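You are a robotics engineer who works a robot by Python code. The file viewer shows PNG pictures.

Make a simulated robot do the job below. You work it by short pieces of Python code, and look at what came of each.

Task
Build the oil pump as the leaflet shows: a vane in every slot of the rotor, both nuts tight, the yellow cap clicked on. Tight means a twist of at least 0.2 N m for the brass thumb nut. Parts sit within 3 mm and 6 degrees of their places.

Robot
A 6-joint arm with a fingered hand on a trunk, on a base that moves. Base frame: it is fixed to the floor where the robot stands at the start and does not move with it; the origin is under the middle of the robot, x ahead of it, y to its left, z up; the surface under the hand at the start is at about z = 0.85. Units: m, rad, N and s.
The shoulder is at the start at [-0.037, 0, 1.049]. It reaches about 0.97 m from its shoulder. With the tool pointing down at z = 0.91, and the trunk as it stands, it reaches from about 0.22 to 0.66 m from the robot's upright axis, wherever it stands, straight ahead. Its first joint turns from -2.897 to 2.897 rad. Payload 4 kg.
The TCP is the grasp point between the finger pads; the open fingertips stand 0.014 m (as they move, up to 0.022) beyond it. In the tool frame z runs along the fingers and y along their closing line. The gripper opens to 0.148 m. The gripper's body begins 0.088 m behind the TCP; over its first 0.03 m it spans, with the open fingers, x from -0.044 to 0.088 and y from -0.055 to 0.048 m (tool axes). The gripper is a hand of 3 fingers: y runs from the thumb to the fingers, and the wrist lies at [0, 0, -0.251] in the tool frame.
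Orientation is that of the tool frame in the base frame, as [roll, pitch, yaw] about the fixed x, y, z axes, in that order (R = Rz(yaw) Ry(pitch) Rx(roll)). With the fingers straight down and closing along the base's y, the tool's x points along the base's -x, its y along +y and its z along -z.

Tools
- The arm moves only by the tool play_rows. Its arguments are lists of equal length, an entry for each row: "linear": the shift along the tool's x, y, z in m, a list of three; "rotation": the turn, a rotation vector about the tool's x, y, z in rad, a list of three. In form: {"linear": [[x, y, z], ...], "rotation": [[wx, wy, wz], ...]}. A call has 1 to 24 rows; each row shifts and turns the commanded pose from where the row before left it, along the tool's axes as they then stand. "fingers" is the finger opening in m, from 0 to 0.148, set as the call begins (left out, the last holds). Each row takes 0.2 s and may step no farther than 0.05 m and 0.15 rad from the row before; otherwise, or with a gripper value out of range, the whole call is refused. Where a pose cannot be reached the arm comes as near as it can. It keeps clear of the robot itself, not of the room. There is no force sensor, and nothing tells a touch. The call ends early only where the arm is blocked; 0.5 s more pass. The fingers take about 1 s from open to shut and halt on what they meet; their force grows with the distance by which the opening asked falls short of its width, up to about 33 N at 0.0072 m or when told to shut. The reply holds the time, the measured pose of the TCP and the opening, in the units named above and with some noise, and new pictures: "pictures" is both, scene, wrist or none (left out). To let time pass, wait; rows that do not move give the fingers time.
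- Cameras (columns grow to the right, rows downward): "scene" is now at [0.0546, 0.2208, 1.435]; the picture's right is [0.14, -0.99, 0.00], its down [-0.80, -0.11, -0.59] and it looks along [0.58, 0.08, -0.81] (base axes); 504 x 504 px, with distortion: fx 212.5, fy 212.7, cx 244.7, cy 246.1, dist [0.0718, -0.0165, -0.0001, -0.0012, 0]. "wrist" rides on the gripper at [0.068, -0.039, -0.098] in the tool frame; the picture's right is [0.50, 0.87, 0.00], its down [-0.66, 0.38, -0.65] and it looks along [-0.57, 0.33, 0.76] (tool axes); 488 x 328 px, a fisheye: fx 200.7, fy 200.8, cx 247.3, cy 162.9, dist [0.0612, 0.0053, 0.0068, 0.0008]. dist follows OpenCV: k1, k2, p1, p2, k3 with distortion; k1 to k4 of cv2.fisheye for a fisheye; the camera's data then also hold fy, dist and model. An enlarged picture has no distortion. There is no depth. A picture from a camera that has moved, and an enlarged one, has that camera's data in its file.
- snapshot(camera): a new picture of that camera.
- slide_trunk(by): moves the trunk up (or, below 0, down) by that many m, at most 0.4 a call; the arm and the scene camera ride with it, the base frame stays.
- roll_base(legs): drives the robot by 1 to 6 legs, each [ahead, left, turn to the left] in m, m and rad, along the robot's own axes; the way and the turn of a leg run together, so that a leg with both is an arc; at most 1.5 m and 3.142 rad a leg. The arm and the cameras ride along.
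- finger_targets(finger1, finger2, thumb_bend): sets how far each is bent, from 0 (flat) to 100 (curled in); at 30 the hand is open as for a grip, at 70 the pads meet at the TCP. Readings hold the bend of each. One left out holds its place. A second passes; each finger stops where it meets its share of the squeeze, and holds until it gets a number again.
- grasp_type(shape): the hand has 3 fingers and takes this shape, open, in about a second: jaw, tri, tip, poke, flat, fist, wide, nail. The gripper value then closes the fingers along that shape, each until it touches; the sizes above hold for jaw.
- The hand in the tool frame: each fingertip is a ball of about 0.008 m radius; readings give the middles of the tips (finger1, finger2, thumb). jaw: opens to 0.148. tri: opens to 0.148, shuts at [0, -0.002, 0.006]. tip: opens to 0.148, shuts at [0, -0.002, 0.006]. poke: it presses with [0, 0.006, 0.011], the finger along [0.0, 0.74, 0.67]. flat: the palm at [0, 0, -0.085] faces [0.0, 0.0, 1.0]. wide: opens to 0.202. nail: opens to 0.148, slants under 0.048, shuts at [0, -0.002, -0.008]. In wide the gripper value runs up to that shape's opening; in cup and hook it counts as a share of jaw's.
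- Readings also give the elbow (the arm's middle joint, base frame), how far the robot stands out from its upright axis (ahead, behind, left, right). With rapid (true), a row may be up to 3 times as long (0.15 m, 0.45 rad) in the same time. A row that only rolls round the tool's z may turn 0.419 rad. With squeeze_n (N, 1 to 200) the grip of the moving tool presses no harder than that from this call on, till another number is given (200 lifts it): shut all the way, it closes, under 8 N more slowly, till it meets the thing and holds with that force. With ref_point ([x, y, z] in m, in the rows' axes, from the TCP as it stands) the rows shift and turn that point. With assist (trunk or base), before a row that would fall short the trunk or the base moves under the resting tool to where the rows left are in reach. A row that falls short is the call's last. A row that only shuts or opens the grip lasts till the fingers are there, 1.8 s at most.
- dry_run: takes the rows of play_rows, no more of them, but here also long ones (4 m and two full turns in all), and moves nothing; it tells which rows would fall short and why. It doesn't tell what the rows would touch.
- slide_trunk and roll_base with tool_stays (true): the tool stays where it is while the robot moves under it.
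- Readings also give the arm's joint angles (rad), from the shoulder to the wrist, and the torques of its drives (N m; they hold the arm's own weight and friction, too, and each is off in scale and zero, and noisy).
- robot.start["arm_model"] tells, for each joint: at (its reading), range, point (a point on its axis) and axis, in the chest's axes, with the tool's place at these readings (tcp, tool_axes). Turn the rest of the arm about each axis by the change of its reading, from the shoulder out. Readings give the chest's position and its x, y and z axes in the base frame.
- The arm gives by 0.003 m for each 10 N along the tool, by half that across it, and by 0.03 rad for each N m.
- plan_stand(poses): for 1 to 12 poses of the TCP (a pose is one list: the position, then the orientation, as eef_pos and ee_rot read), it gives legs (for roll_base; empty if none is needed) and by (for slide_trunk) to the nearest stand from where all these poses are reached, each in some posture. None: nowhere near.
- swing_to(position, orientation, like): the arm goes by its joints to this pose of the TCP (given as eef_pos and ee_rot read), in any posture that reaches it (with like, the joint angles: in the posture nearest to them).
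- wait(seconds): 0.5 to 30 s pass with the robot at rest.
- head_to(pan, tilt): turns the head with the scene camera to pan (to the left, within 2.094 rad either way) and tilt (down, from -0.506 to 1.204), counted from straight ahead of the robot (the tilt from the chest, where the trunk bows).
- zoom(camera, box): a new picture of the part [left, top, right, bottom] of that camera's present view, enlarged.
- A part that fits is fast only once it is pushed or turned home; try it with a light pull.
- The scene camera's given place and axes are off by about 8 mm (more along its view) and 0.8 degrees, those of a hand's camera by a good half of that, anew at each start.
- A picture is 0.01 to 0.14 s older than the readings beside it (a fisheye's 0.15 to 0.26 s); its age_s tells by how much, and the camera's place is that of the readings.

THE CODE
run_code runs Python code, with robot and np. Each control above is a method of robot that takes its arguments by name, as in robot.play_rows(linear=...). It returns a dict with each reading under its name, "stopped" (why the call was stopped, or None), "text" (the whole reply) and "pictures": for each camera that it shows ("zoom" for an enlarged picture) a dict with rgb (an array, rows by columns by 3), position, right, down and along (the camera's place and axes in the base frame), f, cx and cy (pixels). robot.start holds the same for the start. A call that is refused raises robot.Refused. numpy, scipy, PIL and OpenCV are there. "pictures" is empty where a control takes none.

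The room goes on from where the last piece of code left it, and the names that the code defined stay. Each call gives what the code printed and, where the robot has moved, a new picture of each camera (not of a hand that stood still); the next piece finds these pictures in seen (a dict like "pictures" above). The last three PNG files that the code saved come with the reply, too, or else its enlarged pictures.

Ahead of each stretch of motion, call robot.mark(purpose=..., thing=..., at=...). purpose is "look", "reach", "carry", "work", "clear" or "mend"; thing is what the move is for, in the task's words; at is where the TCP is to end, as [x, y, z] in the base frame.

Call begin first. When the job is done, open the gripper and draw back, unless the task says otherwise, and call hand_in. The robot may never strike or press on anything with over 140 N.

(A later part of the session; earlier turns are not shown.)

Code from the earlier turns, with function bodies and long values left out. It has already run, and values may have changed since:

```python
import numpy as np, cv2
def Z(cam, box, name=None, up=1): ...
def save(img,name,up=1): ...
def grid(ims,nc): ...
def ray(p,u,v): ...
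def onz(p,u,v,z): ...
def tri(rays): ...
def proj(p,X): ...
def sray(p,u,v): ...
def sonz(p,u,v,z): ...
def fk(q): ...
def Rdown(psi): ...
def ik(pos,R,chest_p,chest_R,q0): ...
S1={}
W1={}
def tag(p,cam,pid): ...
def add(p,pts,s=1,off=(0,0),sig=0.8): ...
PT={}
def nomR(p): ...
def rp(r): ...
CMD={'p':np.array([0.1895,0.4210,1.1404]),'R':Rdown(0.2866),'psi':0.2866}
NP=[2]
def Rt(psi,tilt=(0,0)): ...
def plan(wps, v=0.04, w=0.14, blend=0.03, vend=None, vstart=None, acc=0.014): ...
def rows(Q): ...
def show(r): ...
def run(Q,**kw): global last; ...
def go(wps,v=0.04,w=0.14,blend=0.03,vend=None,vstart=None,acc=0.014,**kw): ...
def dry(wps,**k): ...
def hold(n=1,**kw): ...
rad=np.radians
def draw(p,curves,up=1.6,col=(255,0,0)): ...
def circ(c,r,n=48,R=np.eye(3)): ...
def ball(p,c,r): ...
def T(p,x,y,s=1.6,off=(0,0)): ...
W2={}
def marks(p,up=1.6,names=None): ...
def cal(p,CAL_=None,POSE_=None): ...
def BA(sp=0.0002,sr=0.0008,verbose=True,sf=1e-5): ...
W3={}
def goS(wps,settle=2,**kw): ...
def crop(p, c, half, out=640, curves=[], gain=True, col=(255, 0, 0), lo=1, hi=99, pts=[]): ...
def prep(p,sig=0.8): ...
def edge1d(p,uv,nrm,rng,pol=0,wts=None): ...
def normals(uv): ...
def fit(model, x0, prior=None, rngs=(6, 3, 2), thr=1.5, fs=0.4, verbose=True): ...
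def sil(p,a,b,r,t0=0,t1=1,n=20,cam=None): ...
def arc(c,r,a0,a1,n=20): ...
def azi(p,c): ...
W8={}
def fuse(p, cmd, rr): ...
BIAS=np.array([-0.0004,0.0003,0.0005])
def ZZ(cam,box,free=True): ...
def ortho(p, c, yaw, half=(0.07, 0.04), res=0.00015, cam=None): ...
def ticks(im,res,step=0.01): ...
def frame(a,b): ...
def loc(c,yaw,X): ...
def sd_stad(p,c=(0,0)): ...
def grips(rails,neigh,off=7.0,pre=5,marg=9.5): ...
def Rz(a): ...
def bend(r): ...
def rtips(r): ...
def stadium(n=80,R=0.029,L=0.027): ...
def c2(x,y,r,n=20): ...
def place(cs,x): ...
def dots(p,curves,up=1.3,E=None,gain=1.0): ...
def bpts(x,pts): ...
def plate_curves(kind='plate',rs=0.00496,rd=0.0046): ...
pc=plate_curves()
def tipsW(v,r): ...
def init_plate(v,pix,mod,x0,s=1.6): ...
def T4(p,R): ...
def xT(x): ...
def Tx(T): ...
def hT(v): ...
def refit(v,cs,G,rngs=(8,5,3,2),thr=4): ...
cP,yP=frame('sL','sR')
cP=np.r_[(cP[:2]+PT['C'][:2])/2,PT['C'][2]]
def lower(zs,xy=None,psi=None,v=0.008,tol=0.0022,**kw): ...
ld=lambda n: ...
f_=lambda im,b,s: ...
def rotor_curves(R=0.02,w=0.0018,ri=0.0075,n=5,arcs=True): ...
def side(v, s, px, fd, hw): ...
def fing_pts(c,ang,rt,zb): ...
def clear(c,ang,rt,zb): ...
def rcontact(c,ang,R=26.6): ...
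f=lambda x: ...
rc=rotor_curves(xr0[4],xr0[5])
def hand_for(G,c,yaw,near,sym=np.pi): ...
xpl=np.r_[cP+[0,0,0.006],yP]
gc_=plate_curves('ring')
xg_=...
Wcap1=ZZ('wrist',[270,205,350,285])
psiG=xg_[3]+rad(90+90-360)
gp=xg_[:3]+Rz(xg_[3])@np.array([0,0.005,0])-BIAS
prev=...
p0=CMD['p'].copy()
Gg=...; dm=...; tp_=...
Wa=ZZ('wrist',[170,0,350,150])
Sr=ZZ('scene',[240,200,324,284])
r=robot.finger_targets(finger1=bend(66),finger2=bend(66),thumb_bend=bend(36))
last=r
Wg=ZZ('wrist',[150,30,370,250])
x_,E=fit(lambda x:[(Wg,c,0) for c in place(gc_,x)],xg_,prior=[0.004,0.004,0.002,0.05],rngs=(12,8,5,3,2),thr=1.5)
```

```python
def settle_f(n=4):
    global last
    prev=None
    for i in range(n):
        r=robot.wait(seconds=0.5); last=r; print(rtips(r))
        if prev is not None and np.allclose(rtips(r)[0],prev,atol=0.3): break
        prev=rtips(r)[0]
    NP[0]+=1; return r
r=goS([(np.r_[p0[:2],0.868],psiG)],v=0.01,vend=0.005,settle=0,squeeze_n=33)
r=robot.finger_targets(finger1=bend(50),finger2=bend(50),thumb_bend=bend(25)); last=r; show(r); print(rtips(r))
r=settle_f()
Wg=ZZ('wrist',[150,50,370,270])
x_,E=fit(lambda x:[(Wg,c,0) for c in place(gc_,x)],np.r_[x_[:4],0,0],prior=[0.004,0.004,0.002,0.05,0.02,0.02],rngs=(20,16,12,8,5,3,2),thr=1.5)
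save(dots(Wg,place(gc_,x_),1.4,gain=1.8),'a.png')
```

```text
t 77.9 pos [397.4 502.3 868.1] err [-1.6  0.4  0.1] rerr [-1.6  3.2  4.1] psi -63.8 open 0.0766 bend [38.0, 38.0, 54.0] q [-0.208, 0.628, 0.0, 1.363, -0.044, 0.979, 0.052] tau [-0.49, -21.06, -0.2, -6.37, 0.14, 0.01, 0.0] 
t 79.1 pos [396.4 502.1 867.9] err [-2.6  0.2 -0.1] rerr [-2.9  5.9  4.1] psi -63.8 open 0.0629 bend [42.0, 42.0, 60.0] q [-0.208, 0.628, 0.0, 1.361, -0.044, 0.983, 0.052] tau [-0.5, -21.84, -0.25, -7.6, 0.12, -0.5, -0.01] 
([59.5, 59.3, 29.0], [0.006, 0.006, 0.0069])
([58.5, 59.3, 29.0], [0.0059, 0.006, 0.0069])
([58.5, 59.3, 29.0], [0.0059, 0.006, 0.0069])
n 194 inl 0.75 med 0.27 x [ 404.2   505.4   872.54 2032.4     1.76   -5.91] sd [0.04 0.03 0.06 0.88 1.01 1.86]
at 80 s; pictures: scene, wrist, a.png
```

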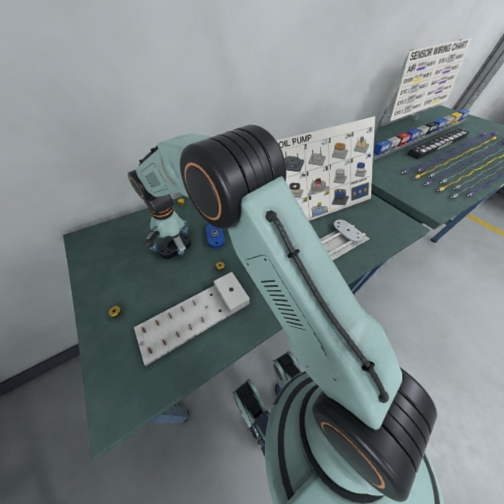

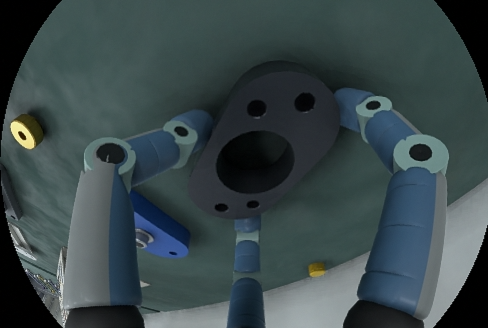

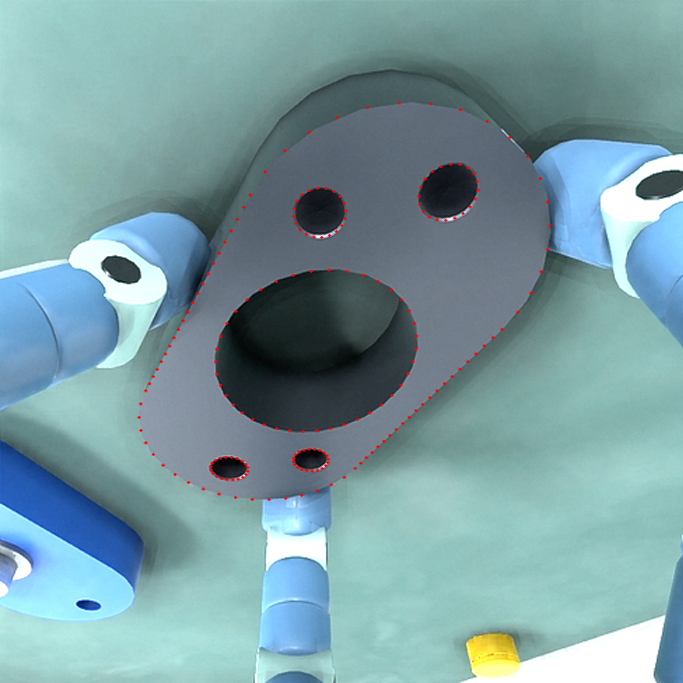

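```python
Gg=np.linalg.inv(hT(Wg))@xT(x_); p0=CMD['p'].copy()
tp_,ps=hand_for(Gg,np.r_[cP[:2],0.9183],yP,rad(-70))
robot.mark(purpose='carry',thing='cam ring',at=tp_.tolist())
r=goS([(p0+[0,0,0.015],psiG)],v=0.006,vstart=0.003,settle=1); print(rtips(r))
Wg=ZZ('wrist',[150,50,370,270]); x_,Gg2,dm=refit(Wg,gc_,Gg,thr=1.5)
if dm<0.002:
    Gg=Gg2
    tp_,ps=hand_for(Gg,np.r_[cP[:2],0.977],yP,rad(-70)); tp_=tp_-BIAS
    r=goS([(np.r_[p0[:2],0.995],psiG),(np.r_[tp_[:2],0.995],ps),(tp_,ps)],v=0.03,acc=0.008,blend=[0.08,0.02]); print(rtips(r))
    Wg=ZZ('wrist',[150,50,370,270]); x_,Gg,dm=refit(Wg,gc_,Gg,thr=1.5)
Wa=ZZ('wrist',[160,0,360,200]); Sr=ZZ('scene',[240,200,324,284])
save(grid([dots(Wa,place(gc_,x_)+place(pc[:1],xpl),1.5,gain=1.5),dots(Sr,place(gc_,x_)+place(pc[:1],xpl),1.45,gain=1.5)],2),'a.png')
```

```text
t 81.0 pos [398.1 502.3 882.6] err [-0.9  0.4 -0.4] rerr [-1.6  5.5  4.1] psi -63.8 open 0.0629 bend [42.0, 42.0, 60.0] q [-0.206, 0.609, 0.0, 1.347, -0.042, 1.012, 0.049] tau [-0.74, -23.7, -0.33, -9.24, 0.15, 0.08, 0.0] 
([59.4, 60.5, 26.9], [0.0058, 0.0065, 0.0073])
n 191 inl 0.72 med 0.3 x [ 405.66  505.66  887.67 2031.43    5.9   -14.76] sd [0.04 0.03 0.07 0.94 1.06 1.98]
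moved in hand mm [ 0.03 -0.37 -0.47] mrad [-8.6 -0.1 -0.9]
t 85.2 pos [237.8 177.2 972.2] err [-1.1  1.   0.1] rerr [1.4 2.1 7.8] psi -73.1 open 0.0624 bend [42.0, 42.0, 60.0] q [0.445, -0.033, 0.0, 2.135, 0.099, 0.883, -0.518] tau [1.09, -12.18, -0.31, -8.4, 0.12, 0.0, 0.03] 
([59.4, 59.7, 27.3], [0.0058, 0.0052, 0.0056])
n 187 inl 0.7 med 0.27 x [ 245.74  178.85  975.68 1870.64    2.23  -26.75] sd [0.03 0.03 0.06 0.86 1.03 1.94]
moved in hand mm [-0.11 -0.16 -0.78] mrad [-8.3  5.   0.7]
at 85 s; pictures: scene, wrist, a.png
```

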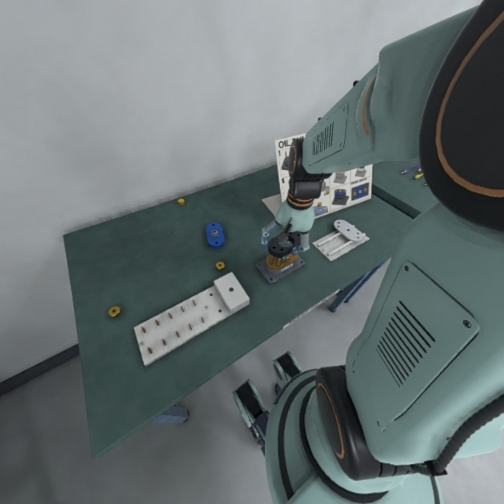

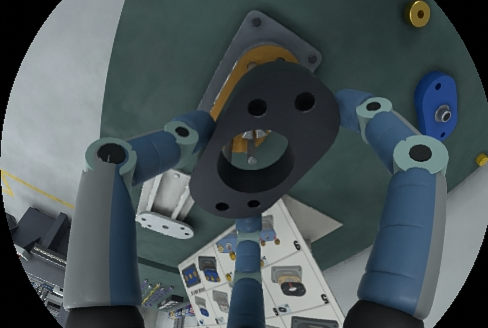

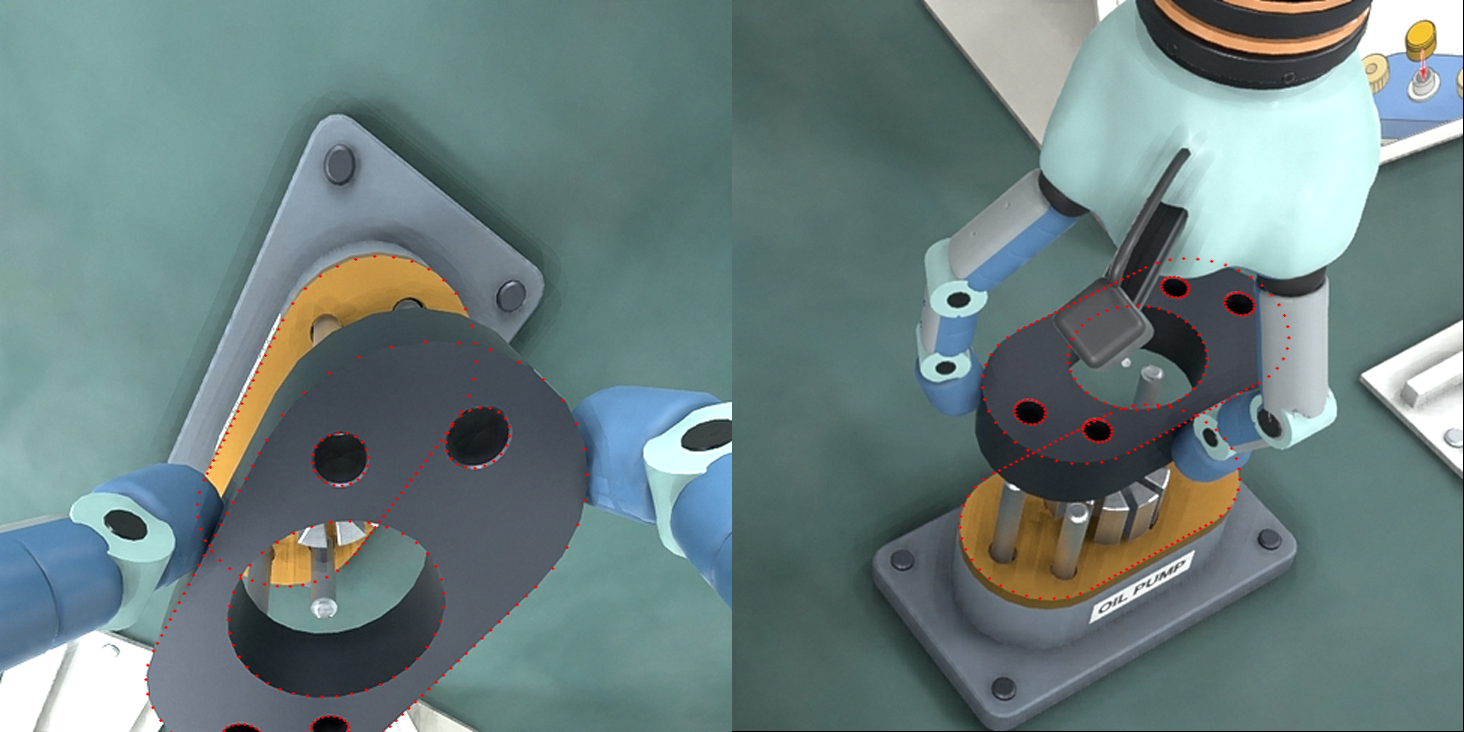

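```python
def bolts(r=0.0031): return [circ(PT[n],r,16)[:-1] for n in ('b1','b2','b3','b4')]
def camfix(v,curves,prior=(0.001,0.001,0.0004),rngs=(4,3,2),thr=2):
    # shift of the world as this view sees it, from fixed features
    x,E=fit(lambda x:[(v,c+x,0) for c in curves],np.zeros(3),prior=prior,rngs=rngs,thr=thr); return x
xpl=np.r_[0.24535,0.1787,0.8963,yP]
def near_part(c,v,ang=100):
    d=c[:,:2]-c[:,:2].mean(0); a=np.degrees(np.arctan2(d[:,1],d[:,0]))-azi(v,c.mean(0)); m=np.abs((a+180)%360-180)<ang
    i=np.argmax(~m); c=np.roll(c,-i,0); m=np.roll(m,-i); return c[m]
dW=camfix(Wa,bolts()[:2]+[near_part(place(pc[:1],xpl)[0],Wa,60)])
dS=camfix(Sr,bolts()[:3]+[near_part(place(pc[:1],xpl)[0],Sr,70)],rngs=(3,2))
xs,E=fit(lambda x:[(Sr,c,0) for c in place(gc_,x)],x_,prior=[0.003,0.003,0.0001,0.03,0.004,0.004],rngs=(4,3,2),thr=1.5)
print('wrist',(x_[:3]-dW-cP)*1e3,(x_[3]-yP)*1e3,'scene',(xs[:3]-dS-cP)*1e3,(xs[3]-yP)*1e3)
```

```text
n 38 inl 0.66 med 0.33 x [-1.04 -1.09 -0.19] sd [0.05 0.07 0.31]
n 53 inl 0.58 med 0.22 x [-0.26 -0.   -0.03] sd [0.22 0.14 0.38]
n 163 inl 0.7 med 0.3 x [ 246.    178.81  975.65 1871.93    1.33  -19.56] sd [0.08 0.06 0.1  1.34 1.63 2.04]
wrist [ 1.0753  1.5045 85.5274] 5.602952589126353 scene [ 0.5475  0.3775 85.3367] 6.894638016265331
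at 85 s; pictures: none, as the robot has not moved
```

```python
xy=CMD['p'][:2]-[0.00075,0.0008]; ps=CMD['psi']-0.006; tl=(-0.002,0.019)
r=goS([(np.r_[xy,0.9705],ps,tl),(np.r_[xy,0.956],ps,tl)],v=0.004,vstart=0.002,vend=0.004,blend=0.001,settle=1)
Wg=ZZ('wrist',[150,50,370,270]); x_,Gg,dm=refit(Wg,gc_,Gg,thr=1.5)
if dm<0.001 and r['eef_pos'][2]<0.958:
    r=goS([(np.r_[xy,0.940],ps,tl)],v=0.004,vstart=0.004,vend=0.004,settle=1)
    Wg=ZZ('wrist',[150,50,370,270]); x_,Gg,dm=refit(Wg,gc_,Gg,thr=1.5)
Sr=ZZ('scene',[240,200,324,284])
save(grid([dots(Wg,place(gc_,x_),1.4,gain=1.5),dots(Sr,place(gc_,x_),1.35,gain=1.5)],2),'a.png')
```

```text
t 86.6 pos [238.5 177.  956.1] err [0.3 1.6 0.1] rerr [-2.2  2.3 -2.2] psi -73.5 open 0.0624 bend [42.0, 42.0, 60.0] q [0.438, 0.003, 0.0, 2.143, 0.091, 0.855, -0.494] tau [0.96, -13.1, -0.23, -7.77, 0.12, 0.01, 0.01] 
n 179 inl 0.69 med 0.26 x [ 245.64  178.36  959.54 1859.76   -0.88   -7.03] sd [0.03 0.03 0.07 0.88 1.02 2.11]
moved in hand mm [ 0.   -0.01 -0.01] mrad [-0.7 -0.8  1.6]
t 88.0 pos [237.6 176.1 940.5] err [-0.6  0.7  0.5] rerr [-2.2  2.3 -1.2] psi -73.5 open 0.0624 bend [42.0, 42.0, 60.0] q [0.435, 0.03, 0.0, 2.162, 0.094, 0.808, -0.496] tau [0.96, -12.83, -0.35, -7.91, 0.09, 0.02, 0.04] 
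n 162 inl 0.67 med 0.32 x [ 245.34  177.73  943.85 1861.22   -0.37   -4.13] sd [0.04 0.04 0.07 0.99 1.22 2.16]
moved in hand mm [ 0.05 -0.01  0.08] mrad [ 3.2 -1.8  1. ]
at 88 s; pictures: scene, wrist, a.png
```

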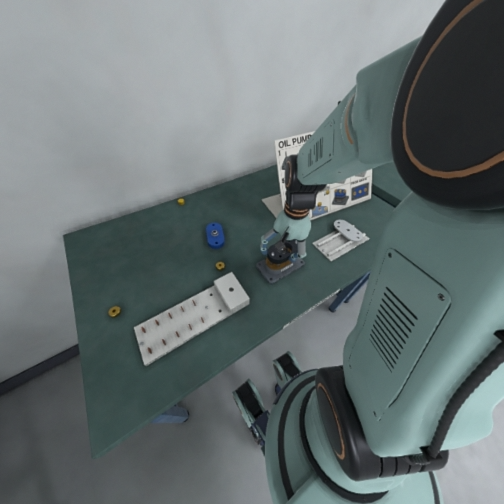

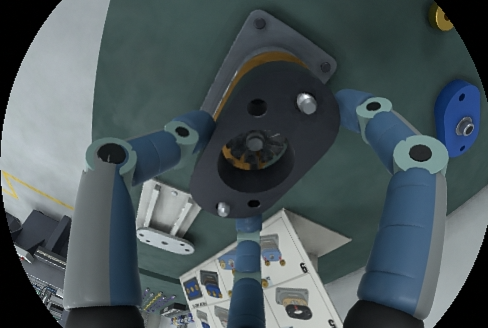

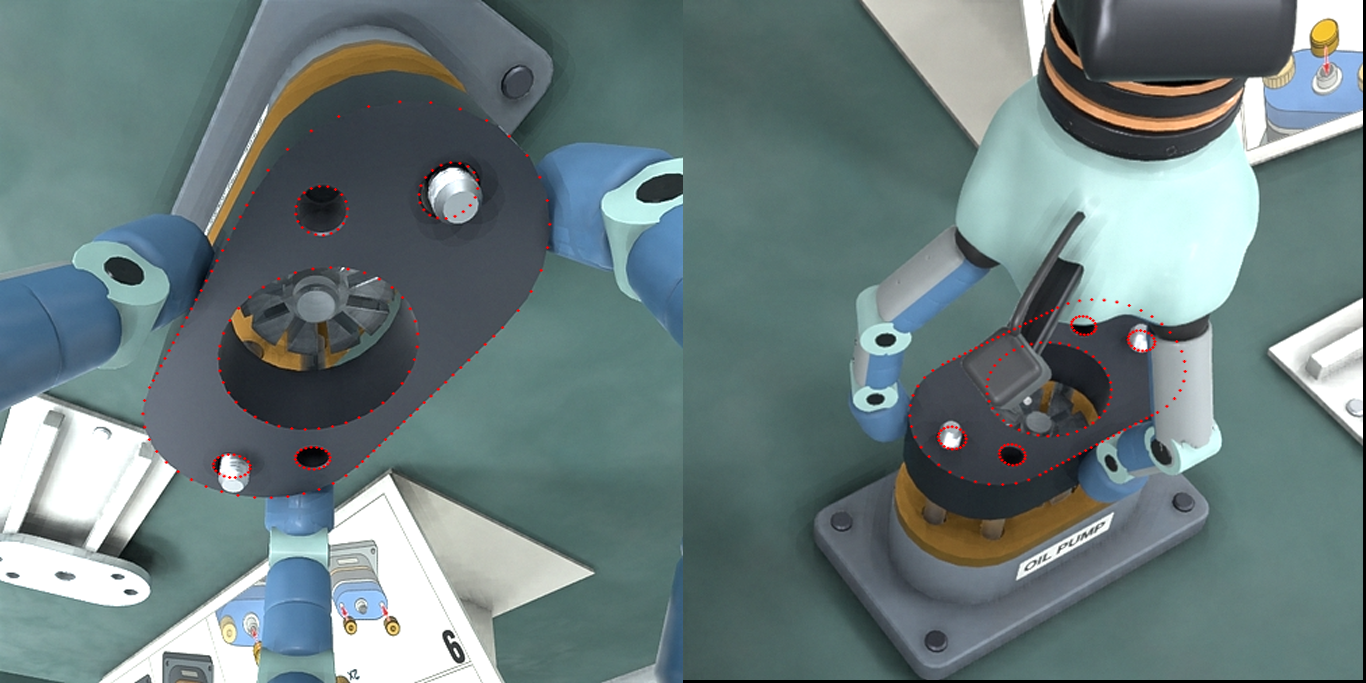

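```python
ok=lower([0.930,0.9140],v=0.005); r=hold(1)
Wg=ZZ('wrist',[150,50,370,270]); x_,Gg,dm=refit(Wg,gc_,Gg,thr=1.5)
Sr=ZZ('scene',[240,205,324,289])
save(grid([dots(Wg,place(gc_,x_),1.4,gain=1.5),dots(Sr,place(gc_,x_),1.35,gain=1.5)],2),'a.png')
```

```text
t 88.6 pos [237.7 176.  930.8] err [-0.5  0.6  0.8] rerr [-2.2  2.3 -1.2] psi -73.5 open 0.0624 bend [42.0, 42.0, 60.0] q [0.433, 0.047, 0.0, 2.173, 0.096, 0.782, -0.497] tau [0.87, -13.52, -0.36, -7.5, 0.12, 0.02, 0.0] 
t 89.7 pos [238.5 175.6 915.3] err [0.3 0.2 1.3] rerr [-2.2  2.3 -1.2] psi -73.5 open 0.0568 bend [44.0, 44.0, 61.0] q [0.429, 0.079, 0.0, 2.187, 0.101, 0.735, -0.501] tau [1.09, -12.15, -0.31, -6.37, 0.24, 0.0, 0.01] 
t 90.0 pos [238.5 175.6 915.2] err [0.3 0.2 1.2] rerr [-2.9  1.  -0.2] psi -73.5 open 0.0568 bend [44.0, 44.0, 61.0] q [0.431, 0.079, 0.0, 2.189, 0.101, 0.735, -0.501] tau [0.94, -12.59, -0.25, -6.1, 0.14, -0.06, 0.02] 
n 145 inl 0.75 med 0.28 x [ 245.74  177.78  918.12 1861.97    3.46    0.85] sd [0.04 0.03 0.07 0.94 1.21 2.14]
moved in hand mm [ 0.03 -0.07 -0.23] mrad [ 4.1 -4.9  0.1]
at 90 s; pictures: scene, wrist, a.png
```

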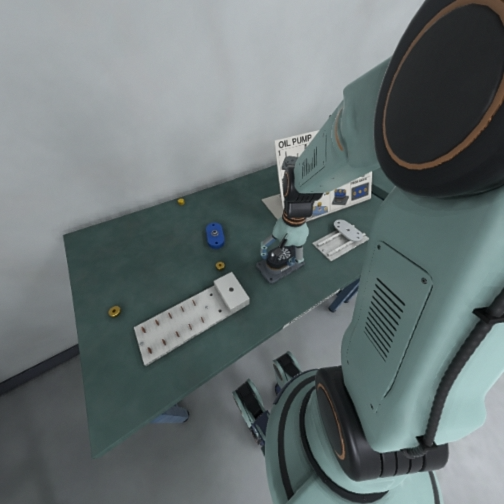

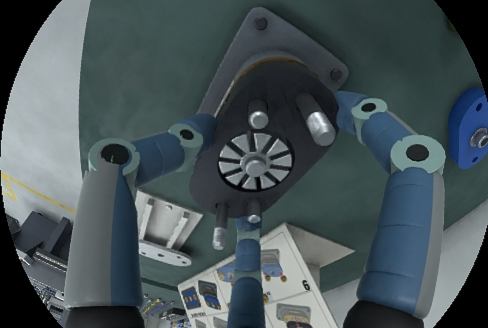

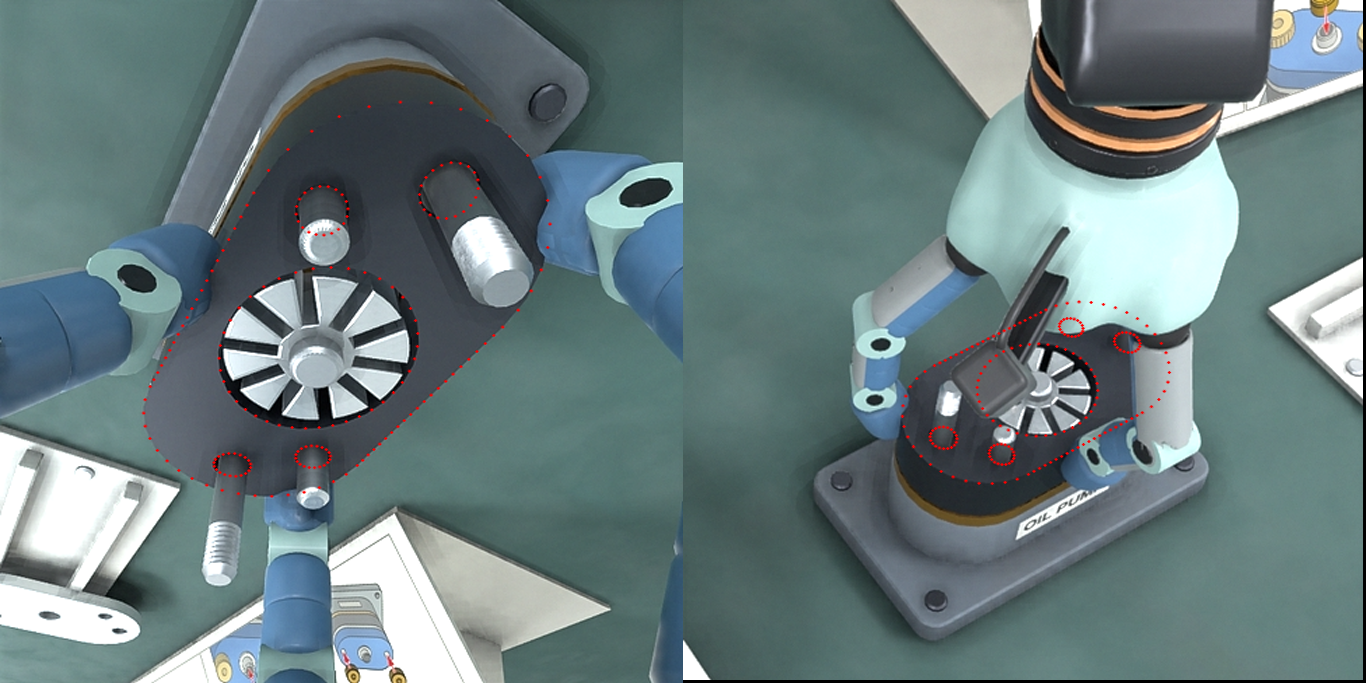

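```python
P4=[tri([T(W3['up'],*a,off=(781,0)),T(W8['c'],*b)]) for a,b in [((1399,113),(404,188)),((1428,99),(405,161)),((1453,254),(494,178)),((1424,265),(493,205))]]
for x,e in P4: print((x*1e3).round(2),np.round(np.array(e)*1e3,2))
cT,yT=frame('sc2','sc1'); print('tray',cT,np.degrees(yT),PT['tFL'][2],PT['kFL'][2])
cN1=np.mean([x for x,e in P4],0); print(loc(cT,yT,cN1))
zt=cN1[2]
ims=[ticks(ortho(v,np.r_[cT[:2],zt],yT,half=(0.095,0.04),res=0.0002),0.0002) for v in (W1['vanes1'],W1['vanes2'],S1['vanes'],W2['vanes'])]
save(grid(ims,2),'a.png')
```

```text
[119.47 446.18 876.7 ] [0.07 0.07]
[118.52 448.83 875.95] [0.15 0.15]
[129.88 452.39 875.28] [0.2 0.2]
[130.86 449.67 875.43] [0.18 0.18]
tray [0.1331 0.5174 0.8641] 106.86337089103372 0.8628323713543264 0.888236402523423
[-62.79  27.82  11.75]
at 90 s; pictures: a.png
```

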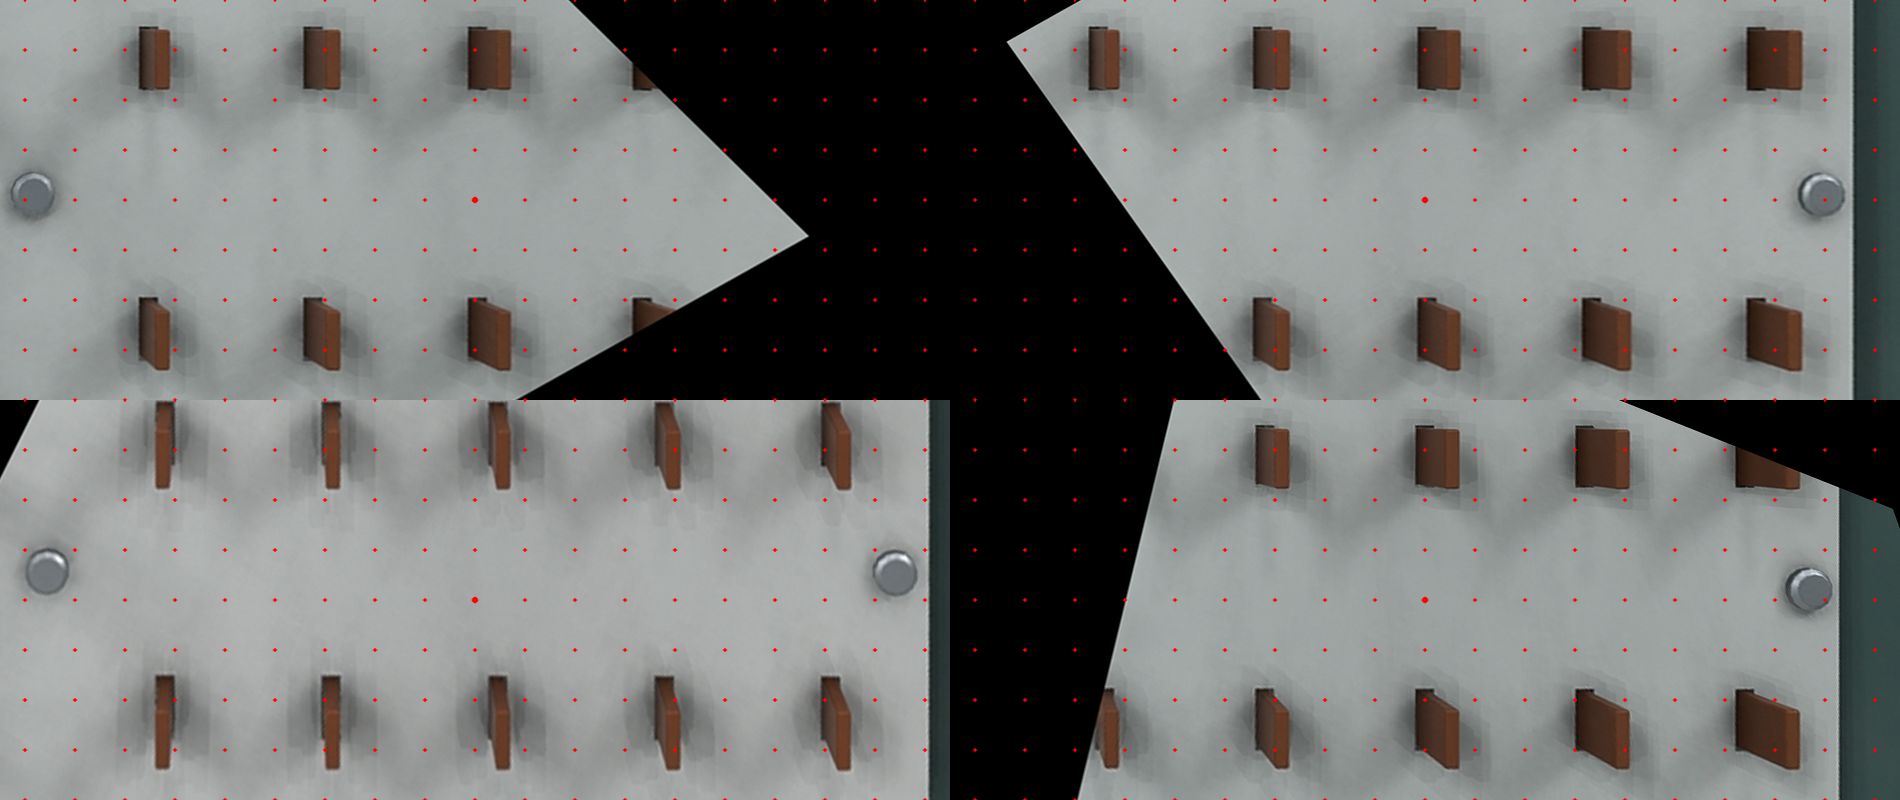

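```python
def stub_z(c,ang,rts):
    z=917.9+8.0
    for rt in rts:
        d=np.hypot(c[0]+rt*np.cos(rad(ang)),c[1]+rt*np.sin(rad(ang)))-5.6
        if d<8: z=max(z,922.3+np.sqrt(64-max(d,0)**2))
    return z
for al in (0,36,72,108,144):
    u=np.array([np.cos(rad(al)),np.sin(rad(al))]); n=np.array([-u[1],u[0]]); cv=14.6*u
    out=[]
    for nm,a,c,rt in [('Bout',al,cv+3.6*u,9),('Bin',al+180,cv-3.6*u,9),('A+',al+90,cv-2*n,10),('A-',al-90,cv+2*n,10)]:
        zb=max(stub_z(c,a+120*k,(rt,11,13.5)) for k in range(3))+0.5
        out.append('%s zb %.1f cl %.1f/%.1f'%(nm,zb,min(clear(c,a+120*k,rt,zb) for k in range(3)),min(clear(c,a+120*k,13.5,zb) for k in range(3))))
    print(al,' | '.join(out))
```

```text
0 Bout zb 926.4 cl -10.3/-11.5 | Bin zb 930.8 cl 1.4/-1.7 | A+ zb 930.0 cl 1.5/1.2 | A- zb 930.0 cl -3.6/-5.7
36 Bout zb 926.4 cl -8.4/-10.0 | Bin zb 930.8 cl 1.6/-1.8 | A+ zb 930.0 cl -3.4/-4.7 | A- zb 930.0 cl 1.5/1.6
72 Bout zb 926.4 cl 4.4/3.9 | Bin zb 930.8 cl 2.1/-1.9 | A+ zb 930.0 cl 1.3/0.1 | A- zb 930.0 cl 2.8/0.5
108 Bout zb 926.4 cl 7.4/4.1 | Bin zb 930.8 cl 9.7/7.4 | A+ zb 930.0 cl 5.6/2.9 | A- zb 930.0 cl 9.6/6.6
144 Bout zb 926.4 cl 5.8/2.8 | Bin zb 930.8 cl 1.6/-1.8 | A+ zb 930.0 cl 6.1/3.0 | A- zb 930.0 cl -1.6/-3.5
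at 90 s; pictures: none, as the robot has not moved
```

```python
p0=CMD['p'].copy()
robot.mark(purpose='clear',thing='cam ring',at=[p0[0],p0[1],0.975])
r=robot.finger_targets(finger1=bend(68),finger2=bend(68),thumb_bend=bend(39)); last=r; print(rtips(r)); NP[0]+=1
Wr=ZZ('wrist',[205,115,305,215])
xro,E=fit(lambda x:[(Wr,c,0) for c in place(rc,x)],np.r_[cP[:2],0.9178,yP],prior=[0.002,0.002,0.001,0.1],rngs=(10,7,5,3,2),thr=4)
print('rotor',loc(cP,yP,xro[:3]),np.degrees(xro[3]-yP))
r=goS([(np.r_[p0[:2],0.972],CMD['psi'],(0,0))],settle=0,vstart=0.008,vend=0.025)
def vane_xy(row,k): return cT+Rz(yT)@np.array([-0.0625+0.034*k,0.028*row,0.8759-cT[2]])
def e2(a): return np.array([np.cos(a),np.sin(a),0])
def pick_pose(c,psi,off=0.004): return c-off*e2(psi+rad(210))
psiV=yT-rad(90+30)
vc=vane_xy(-1,0); gp=pick_pose(vc,psiV)-BIAS
robot.mark(purpose='reach',thing='vane 1',at=[gp[0],gp[1],0.878])
r=goS([(np.r_[gp[:2],0.975],psiV),(np.r_[gp[:2],0.905],psiV)],fingers=0.013,squeeze_n=8,blend=0.05,vstart=0.02,settle=1); print(rtips(r))
r=settle_f()
Wv=ZZ('wrist',[205,85,287,167])
def vtop(c,yaw,w=0.006,t=0.0015):
    s=np.linspace(-w+0.001,w-0.001,8); q=np.linspace(-t+0.0006,t-0.0006,3)
    return place([np.c_[s,-t+0*s],np.c_[w+0*q,q],np.c_[s[::-1],t+0*s],np.c_[-w+0*q,q[::-1]]],np.r_[c,yaw])
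save(grid([dots(Wr,place(rc,xro),1.4),dots(Wv,vtop(vc,yT-np.pi/2),1.4)],2),'a.png')
```

```text
([69.0, 69.5, 40.8], [0.0064, 0.0055, 0.0058])
n 127 inl 0.91 med 0.2 x [ 245.54  178.47  918.53 1896.63] sd [0.03 0.03 0.04 0.48]
rotor [ 0.08  0.15 28.19] 1.810025950637807
t 92.3 pos [239.5 175.5 972.7] err [1.3 0.1 0.7] rerr [-2.4  1.  -2.2] psi -73.5 open 0.0809 bend [37.0, 37.0, 53.0] q [0.447, -0.031, 0.0, 2.133, 0.096, 0.883, -0.503] tau [0.88, -10.48, -0.19, -6.04, 0.1, 0.12, 0.0] 
t 94.9 pos [181.5 467.7 906.5] err [-0.7  1.1  1.5] rerr [-2.3  1.6  5.7] psi -13.1 open 0.0121 bend [67.0, 67.0, 67.0] q [-0.401, 0.138, 0.0, 2.128, -0.108, 0.717, -0.583] tau [-0.72, -12.79, -0.17, -5.19, 0.09, -0.02, 0.04] 
([14.3, 14.2, 14.1], [0.0058, 0.0055, 0.0056])
([14.3, 14.2, 14.1], [0.0058, 0.0055, 0.0056])
([14.3, 14.2, 14.1], [0.0058, 0.0055, 0.0056])
at 96 s; pictures: scene, wrist, a.png
```

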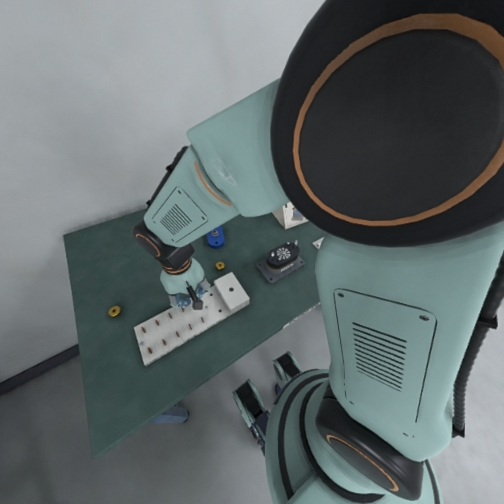

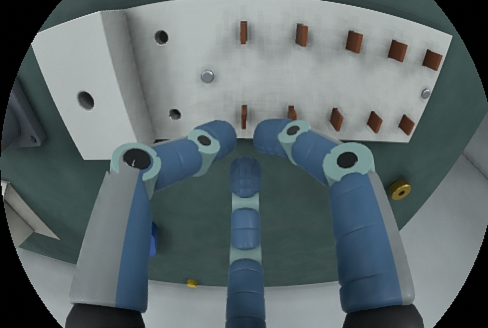

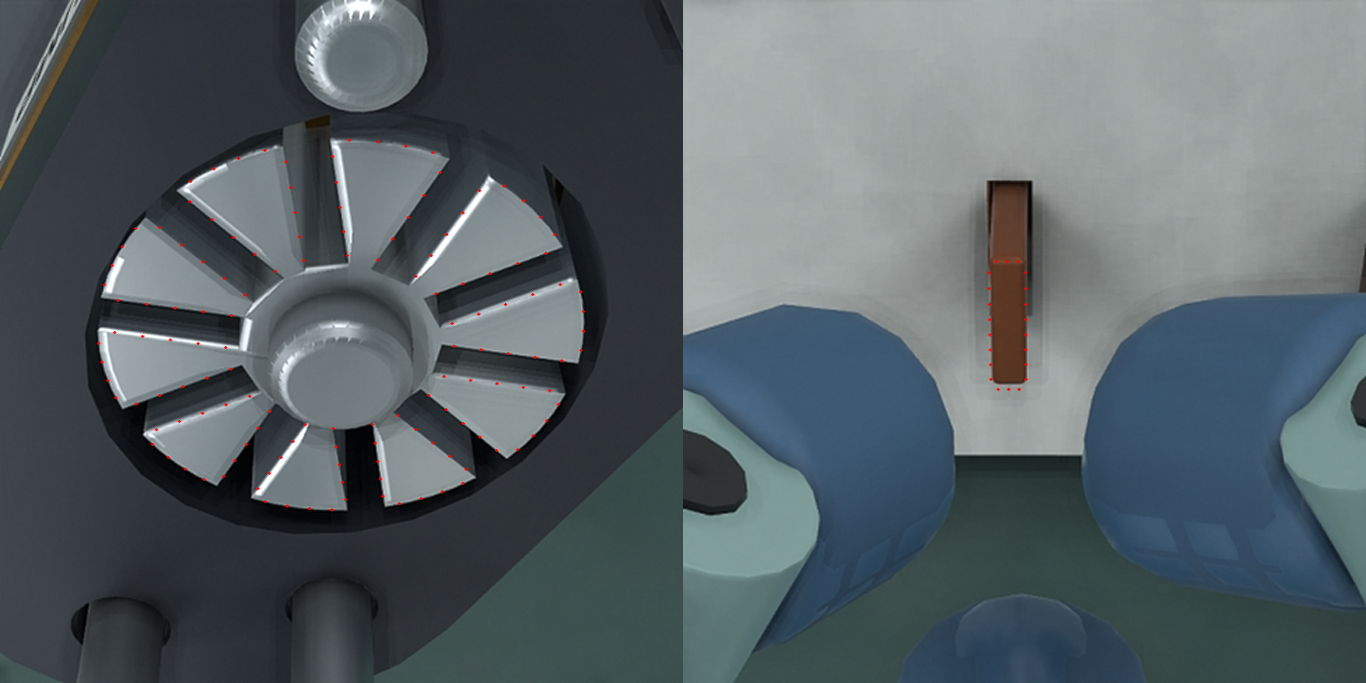

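```python
EC=np.array([np.cos(rad(-30)),np.sin(rad(-30)),0]); EL=np.array([0.5,0.8660,0])  # tool axes: towards the camera, picture right
def toolc(v,X): 
    q=v['tR'].T@(X-v['tp']); return np.array([q@EC,q@EL,q[2]])*1e3
def ontool(v,u,w,z):
    o,d=ray(cal(v),u,w); o_=v['tR'].T@(o-v['tp']); d_=v['tR'].T@d; return o+d*(z-o_[2])/d_[2]
print('gap',toolc(Wv,ontool(Wv,(1018.5-683+.5)/1.4-.5,465/1.4,0.0055)),'f2',toolc(Wv,ontool(Wv,(1022-683+.5)/1.4-.5,640/1.4,0.0055)))
xv,E=fit(lambda x:[(Wv,c,0) for c in vtop(np.r_[x[:2],0.8759],x[2],x[3],x[4])],np.r_[vc[:2],yT-np.pi/2,0.0059,0.0015],rngs=(6,4,2),thr=3)
print(toolc(Wv,np.r_[xv[:2],0.8759]),np.degrees(xv[2]-(CMD['psi']+rad(30))))
```

```text
gap [7.1111 0.7253 5.5   ] f2 [-9.1465  0.8201  5.5   ]
n 22 inl 0.86 med 0.11 x [177.84 465.77 291.37   5.61   1.46] sd [0.02 0.02 5.38 0.02 0.02]
[ 4.4192 -0.2323 30.2743] -0.16928184598339863
at 96 s; pictures: none, as the robot has not moved
```

```python
GC=np.array([3.9,0.75])
def center_on(v,X,want):
    q=toolc(v,X); d=((q[0]-want[0])*EC+(q[1]-want[1])*EL)*1e-3
    return CMD['p'][:2]+(CMD['R']@d)[:2]
xy=center_on(Wv,np.r_[xv[:2],0.8759],GC)
r=goS([(np.r_[xy,0.895],psiV),(np.r_[xy,0.8772],psiV)],v=0.012,vend=0.004,blend=0.005,settle=1)
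Wv0=ZZ('wrist',[205,95,287,177])
r=hold(1,fingers=0.0,squeeze_n=8); print(r['fingertips'],r['opening'])
r=hold(1); print(r['fingertips'],r['opening'])
Wv1=ZZ('wrist',[205,95,287,177])
save(grid([dots(Wv0,vtop(np.r_[xv[:2],0.8759],xv[2]),1.4,gain=1.3),dots(Wv1,vtop(np.r_[xv[:2],0.8759],xv[2]),1.4,gain=1.3)],2),'a.png')
```

```text
t 97.0 pos [181.4 464.6 876.4] err [-0.6 -0.9 -0.8] rerr [-2.5  0.6  5.7] psi -13.1 open 0.012 bend [66.0, 67.0, 67.0] q [-0.391, 0.192, 0.0, 2.155, -0.119, 0.634, -0.579] tau [-0.91, -13.13, -0.18, -4.95, 0.03, -0.02, 0.06] 
t 98.2 pos [181.5 464.8 876.5] err [-0.5 -0.7 -0.7] rerr [-2.5  0.6  5.7] psi -13.1 open 0.0006 bend [70.0, 70.0, 70.0] q [-0.391, 0.192, 0.0, 2.155, -0.119, 0.634, -0.579] tau [-0.57, -13.06, -0.23, -5.04, 0.05, 0.11, 0.02] 
[[0.0071, 0.0045, 0.0061], [-0.0064, 0.0026, 0.0058], [-0.0001, -0.0083, 0.0061]] 0.0006
t 98.5 pos [181.5 464.8 876.5] err [-0.5 -0.7 -0.7] rerr [-2.5  0.6  5.7] psi -13.1 open 0.0014 bend [70.0, 70.0, 69.0] q [-0.391, 0.192, 0.0, 2.155, -0.119, 0.634, -0.579] tau [-0.66, -13.05, -0.17, -5.01, 0.07, 0.07, 0.03] 
[[0.0071, 0.0045, 0.0061], [-0.0064, 0.0026, 0.0058], [-0.0001, -0.0083, 0.0061]] 0.0014
at 99 s; pictures: scene, wrist, a.png
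```

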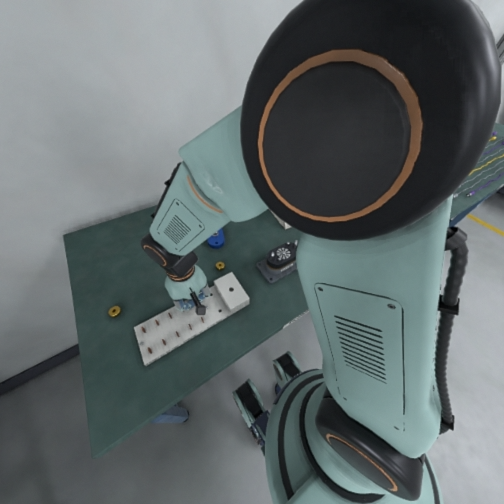

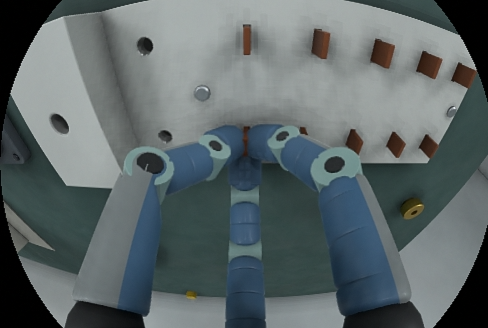

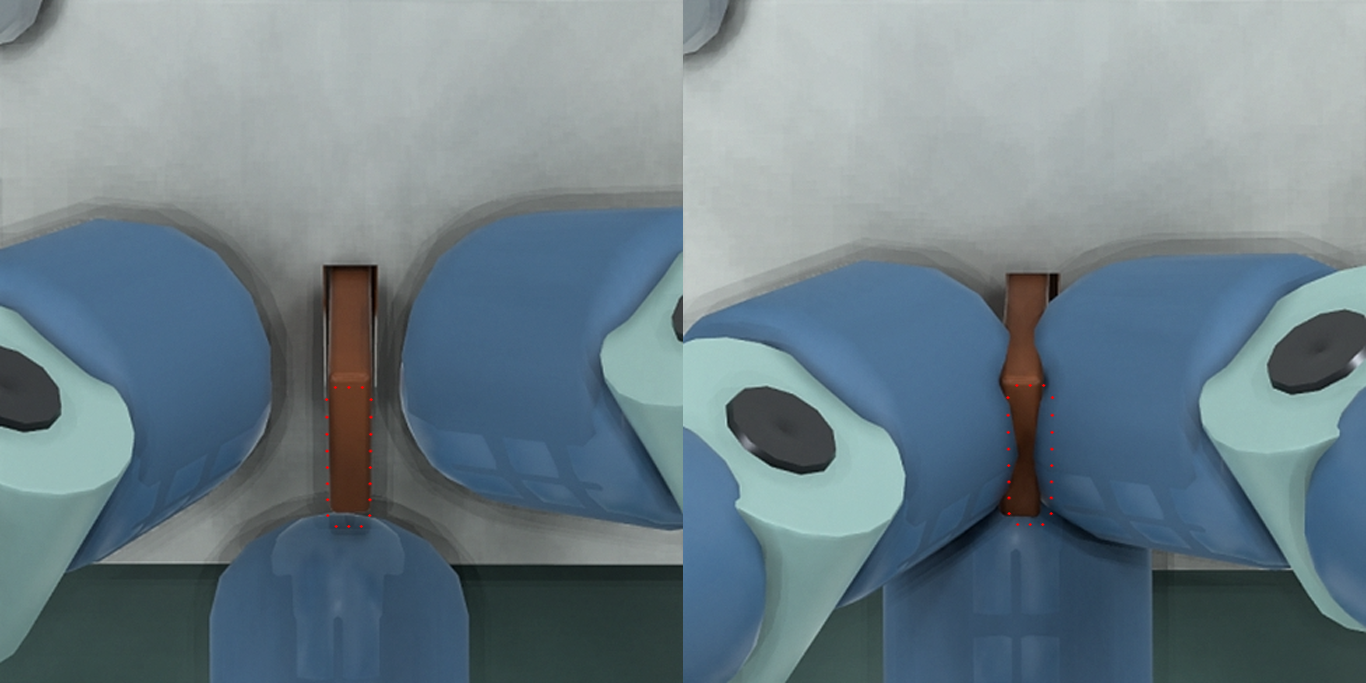

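```python
def slot_c(al,rv=0.01445,z=0.9178): return np.r_[(xro[:3]+rv*e2(xro[3]+rad(al)))[:2],z]
robot.mark(purpose='carry',thing='vane 1',at=(slot_c(288)+[0,0,0.014]).tolist())
p0=CMD['p'].copy()
r=goS([(p0+[0,0,0.022],psiV)],v=0.01,vstart=0.003,vend=0.01,settle=1); print(r['fingertips'])
Wv2=ZZ('wrist',[205,95,287,177]); Sv=ZZ('scene',[150,255,234,339])
save(grid([dots(Wv2,[],1.6,gain=1.3),crop(Sv,CMD['p'],90,780,gain=False)[0]],2),'a.png')
```

```text
t 99.6 pos [181.3 466.  898.8] err [-0.7  0.5 -0.4] rerr [-2.5  0.6  3.7] psi -13.1 open 0.0018 bend [70.0, 70.0, 69.0] q [-0.396, 0.148, 0.0, 2.136, -0.11, 0.696, -0.585] tau [-0.71, -12.94, -0.32, -5.74, 0.17, 0.1, -0.01] 
[[0.0069, 0.0034, 0.0056], [-0.0064, 0.0026, 0.0058], [-0.0001, -0.0083, 0.0061]]
at 100 s; pictures: scene, wrist, a.png
```

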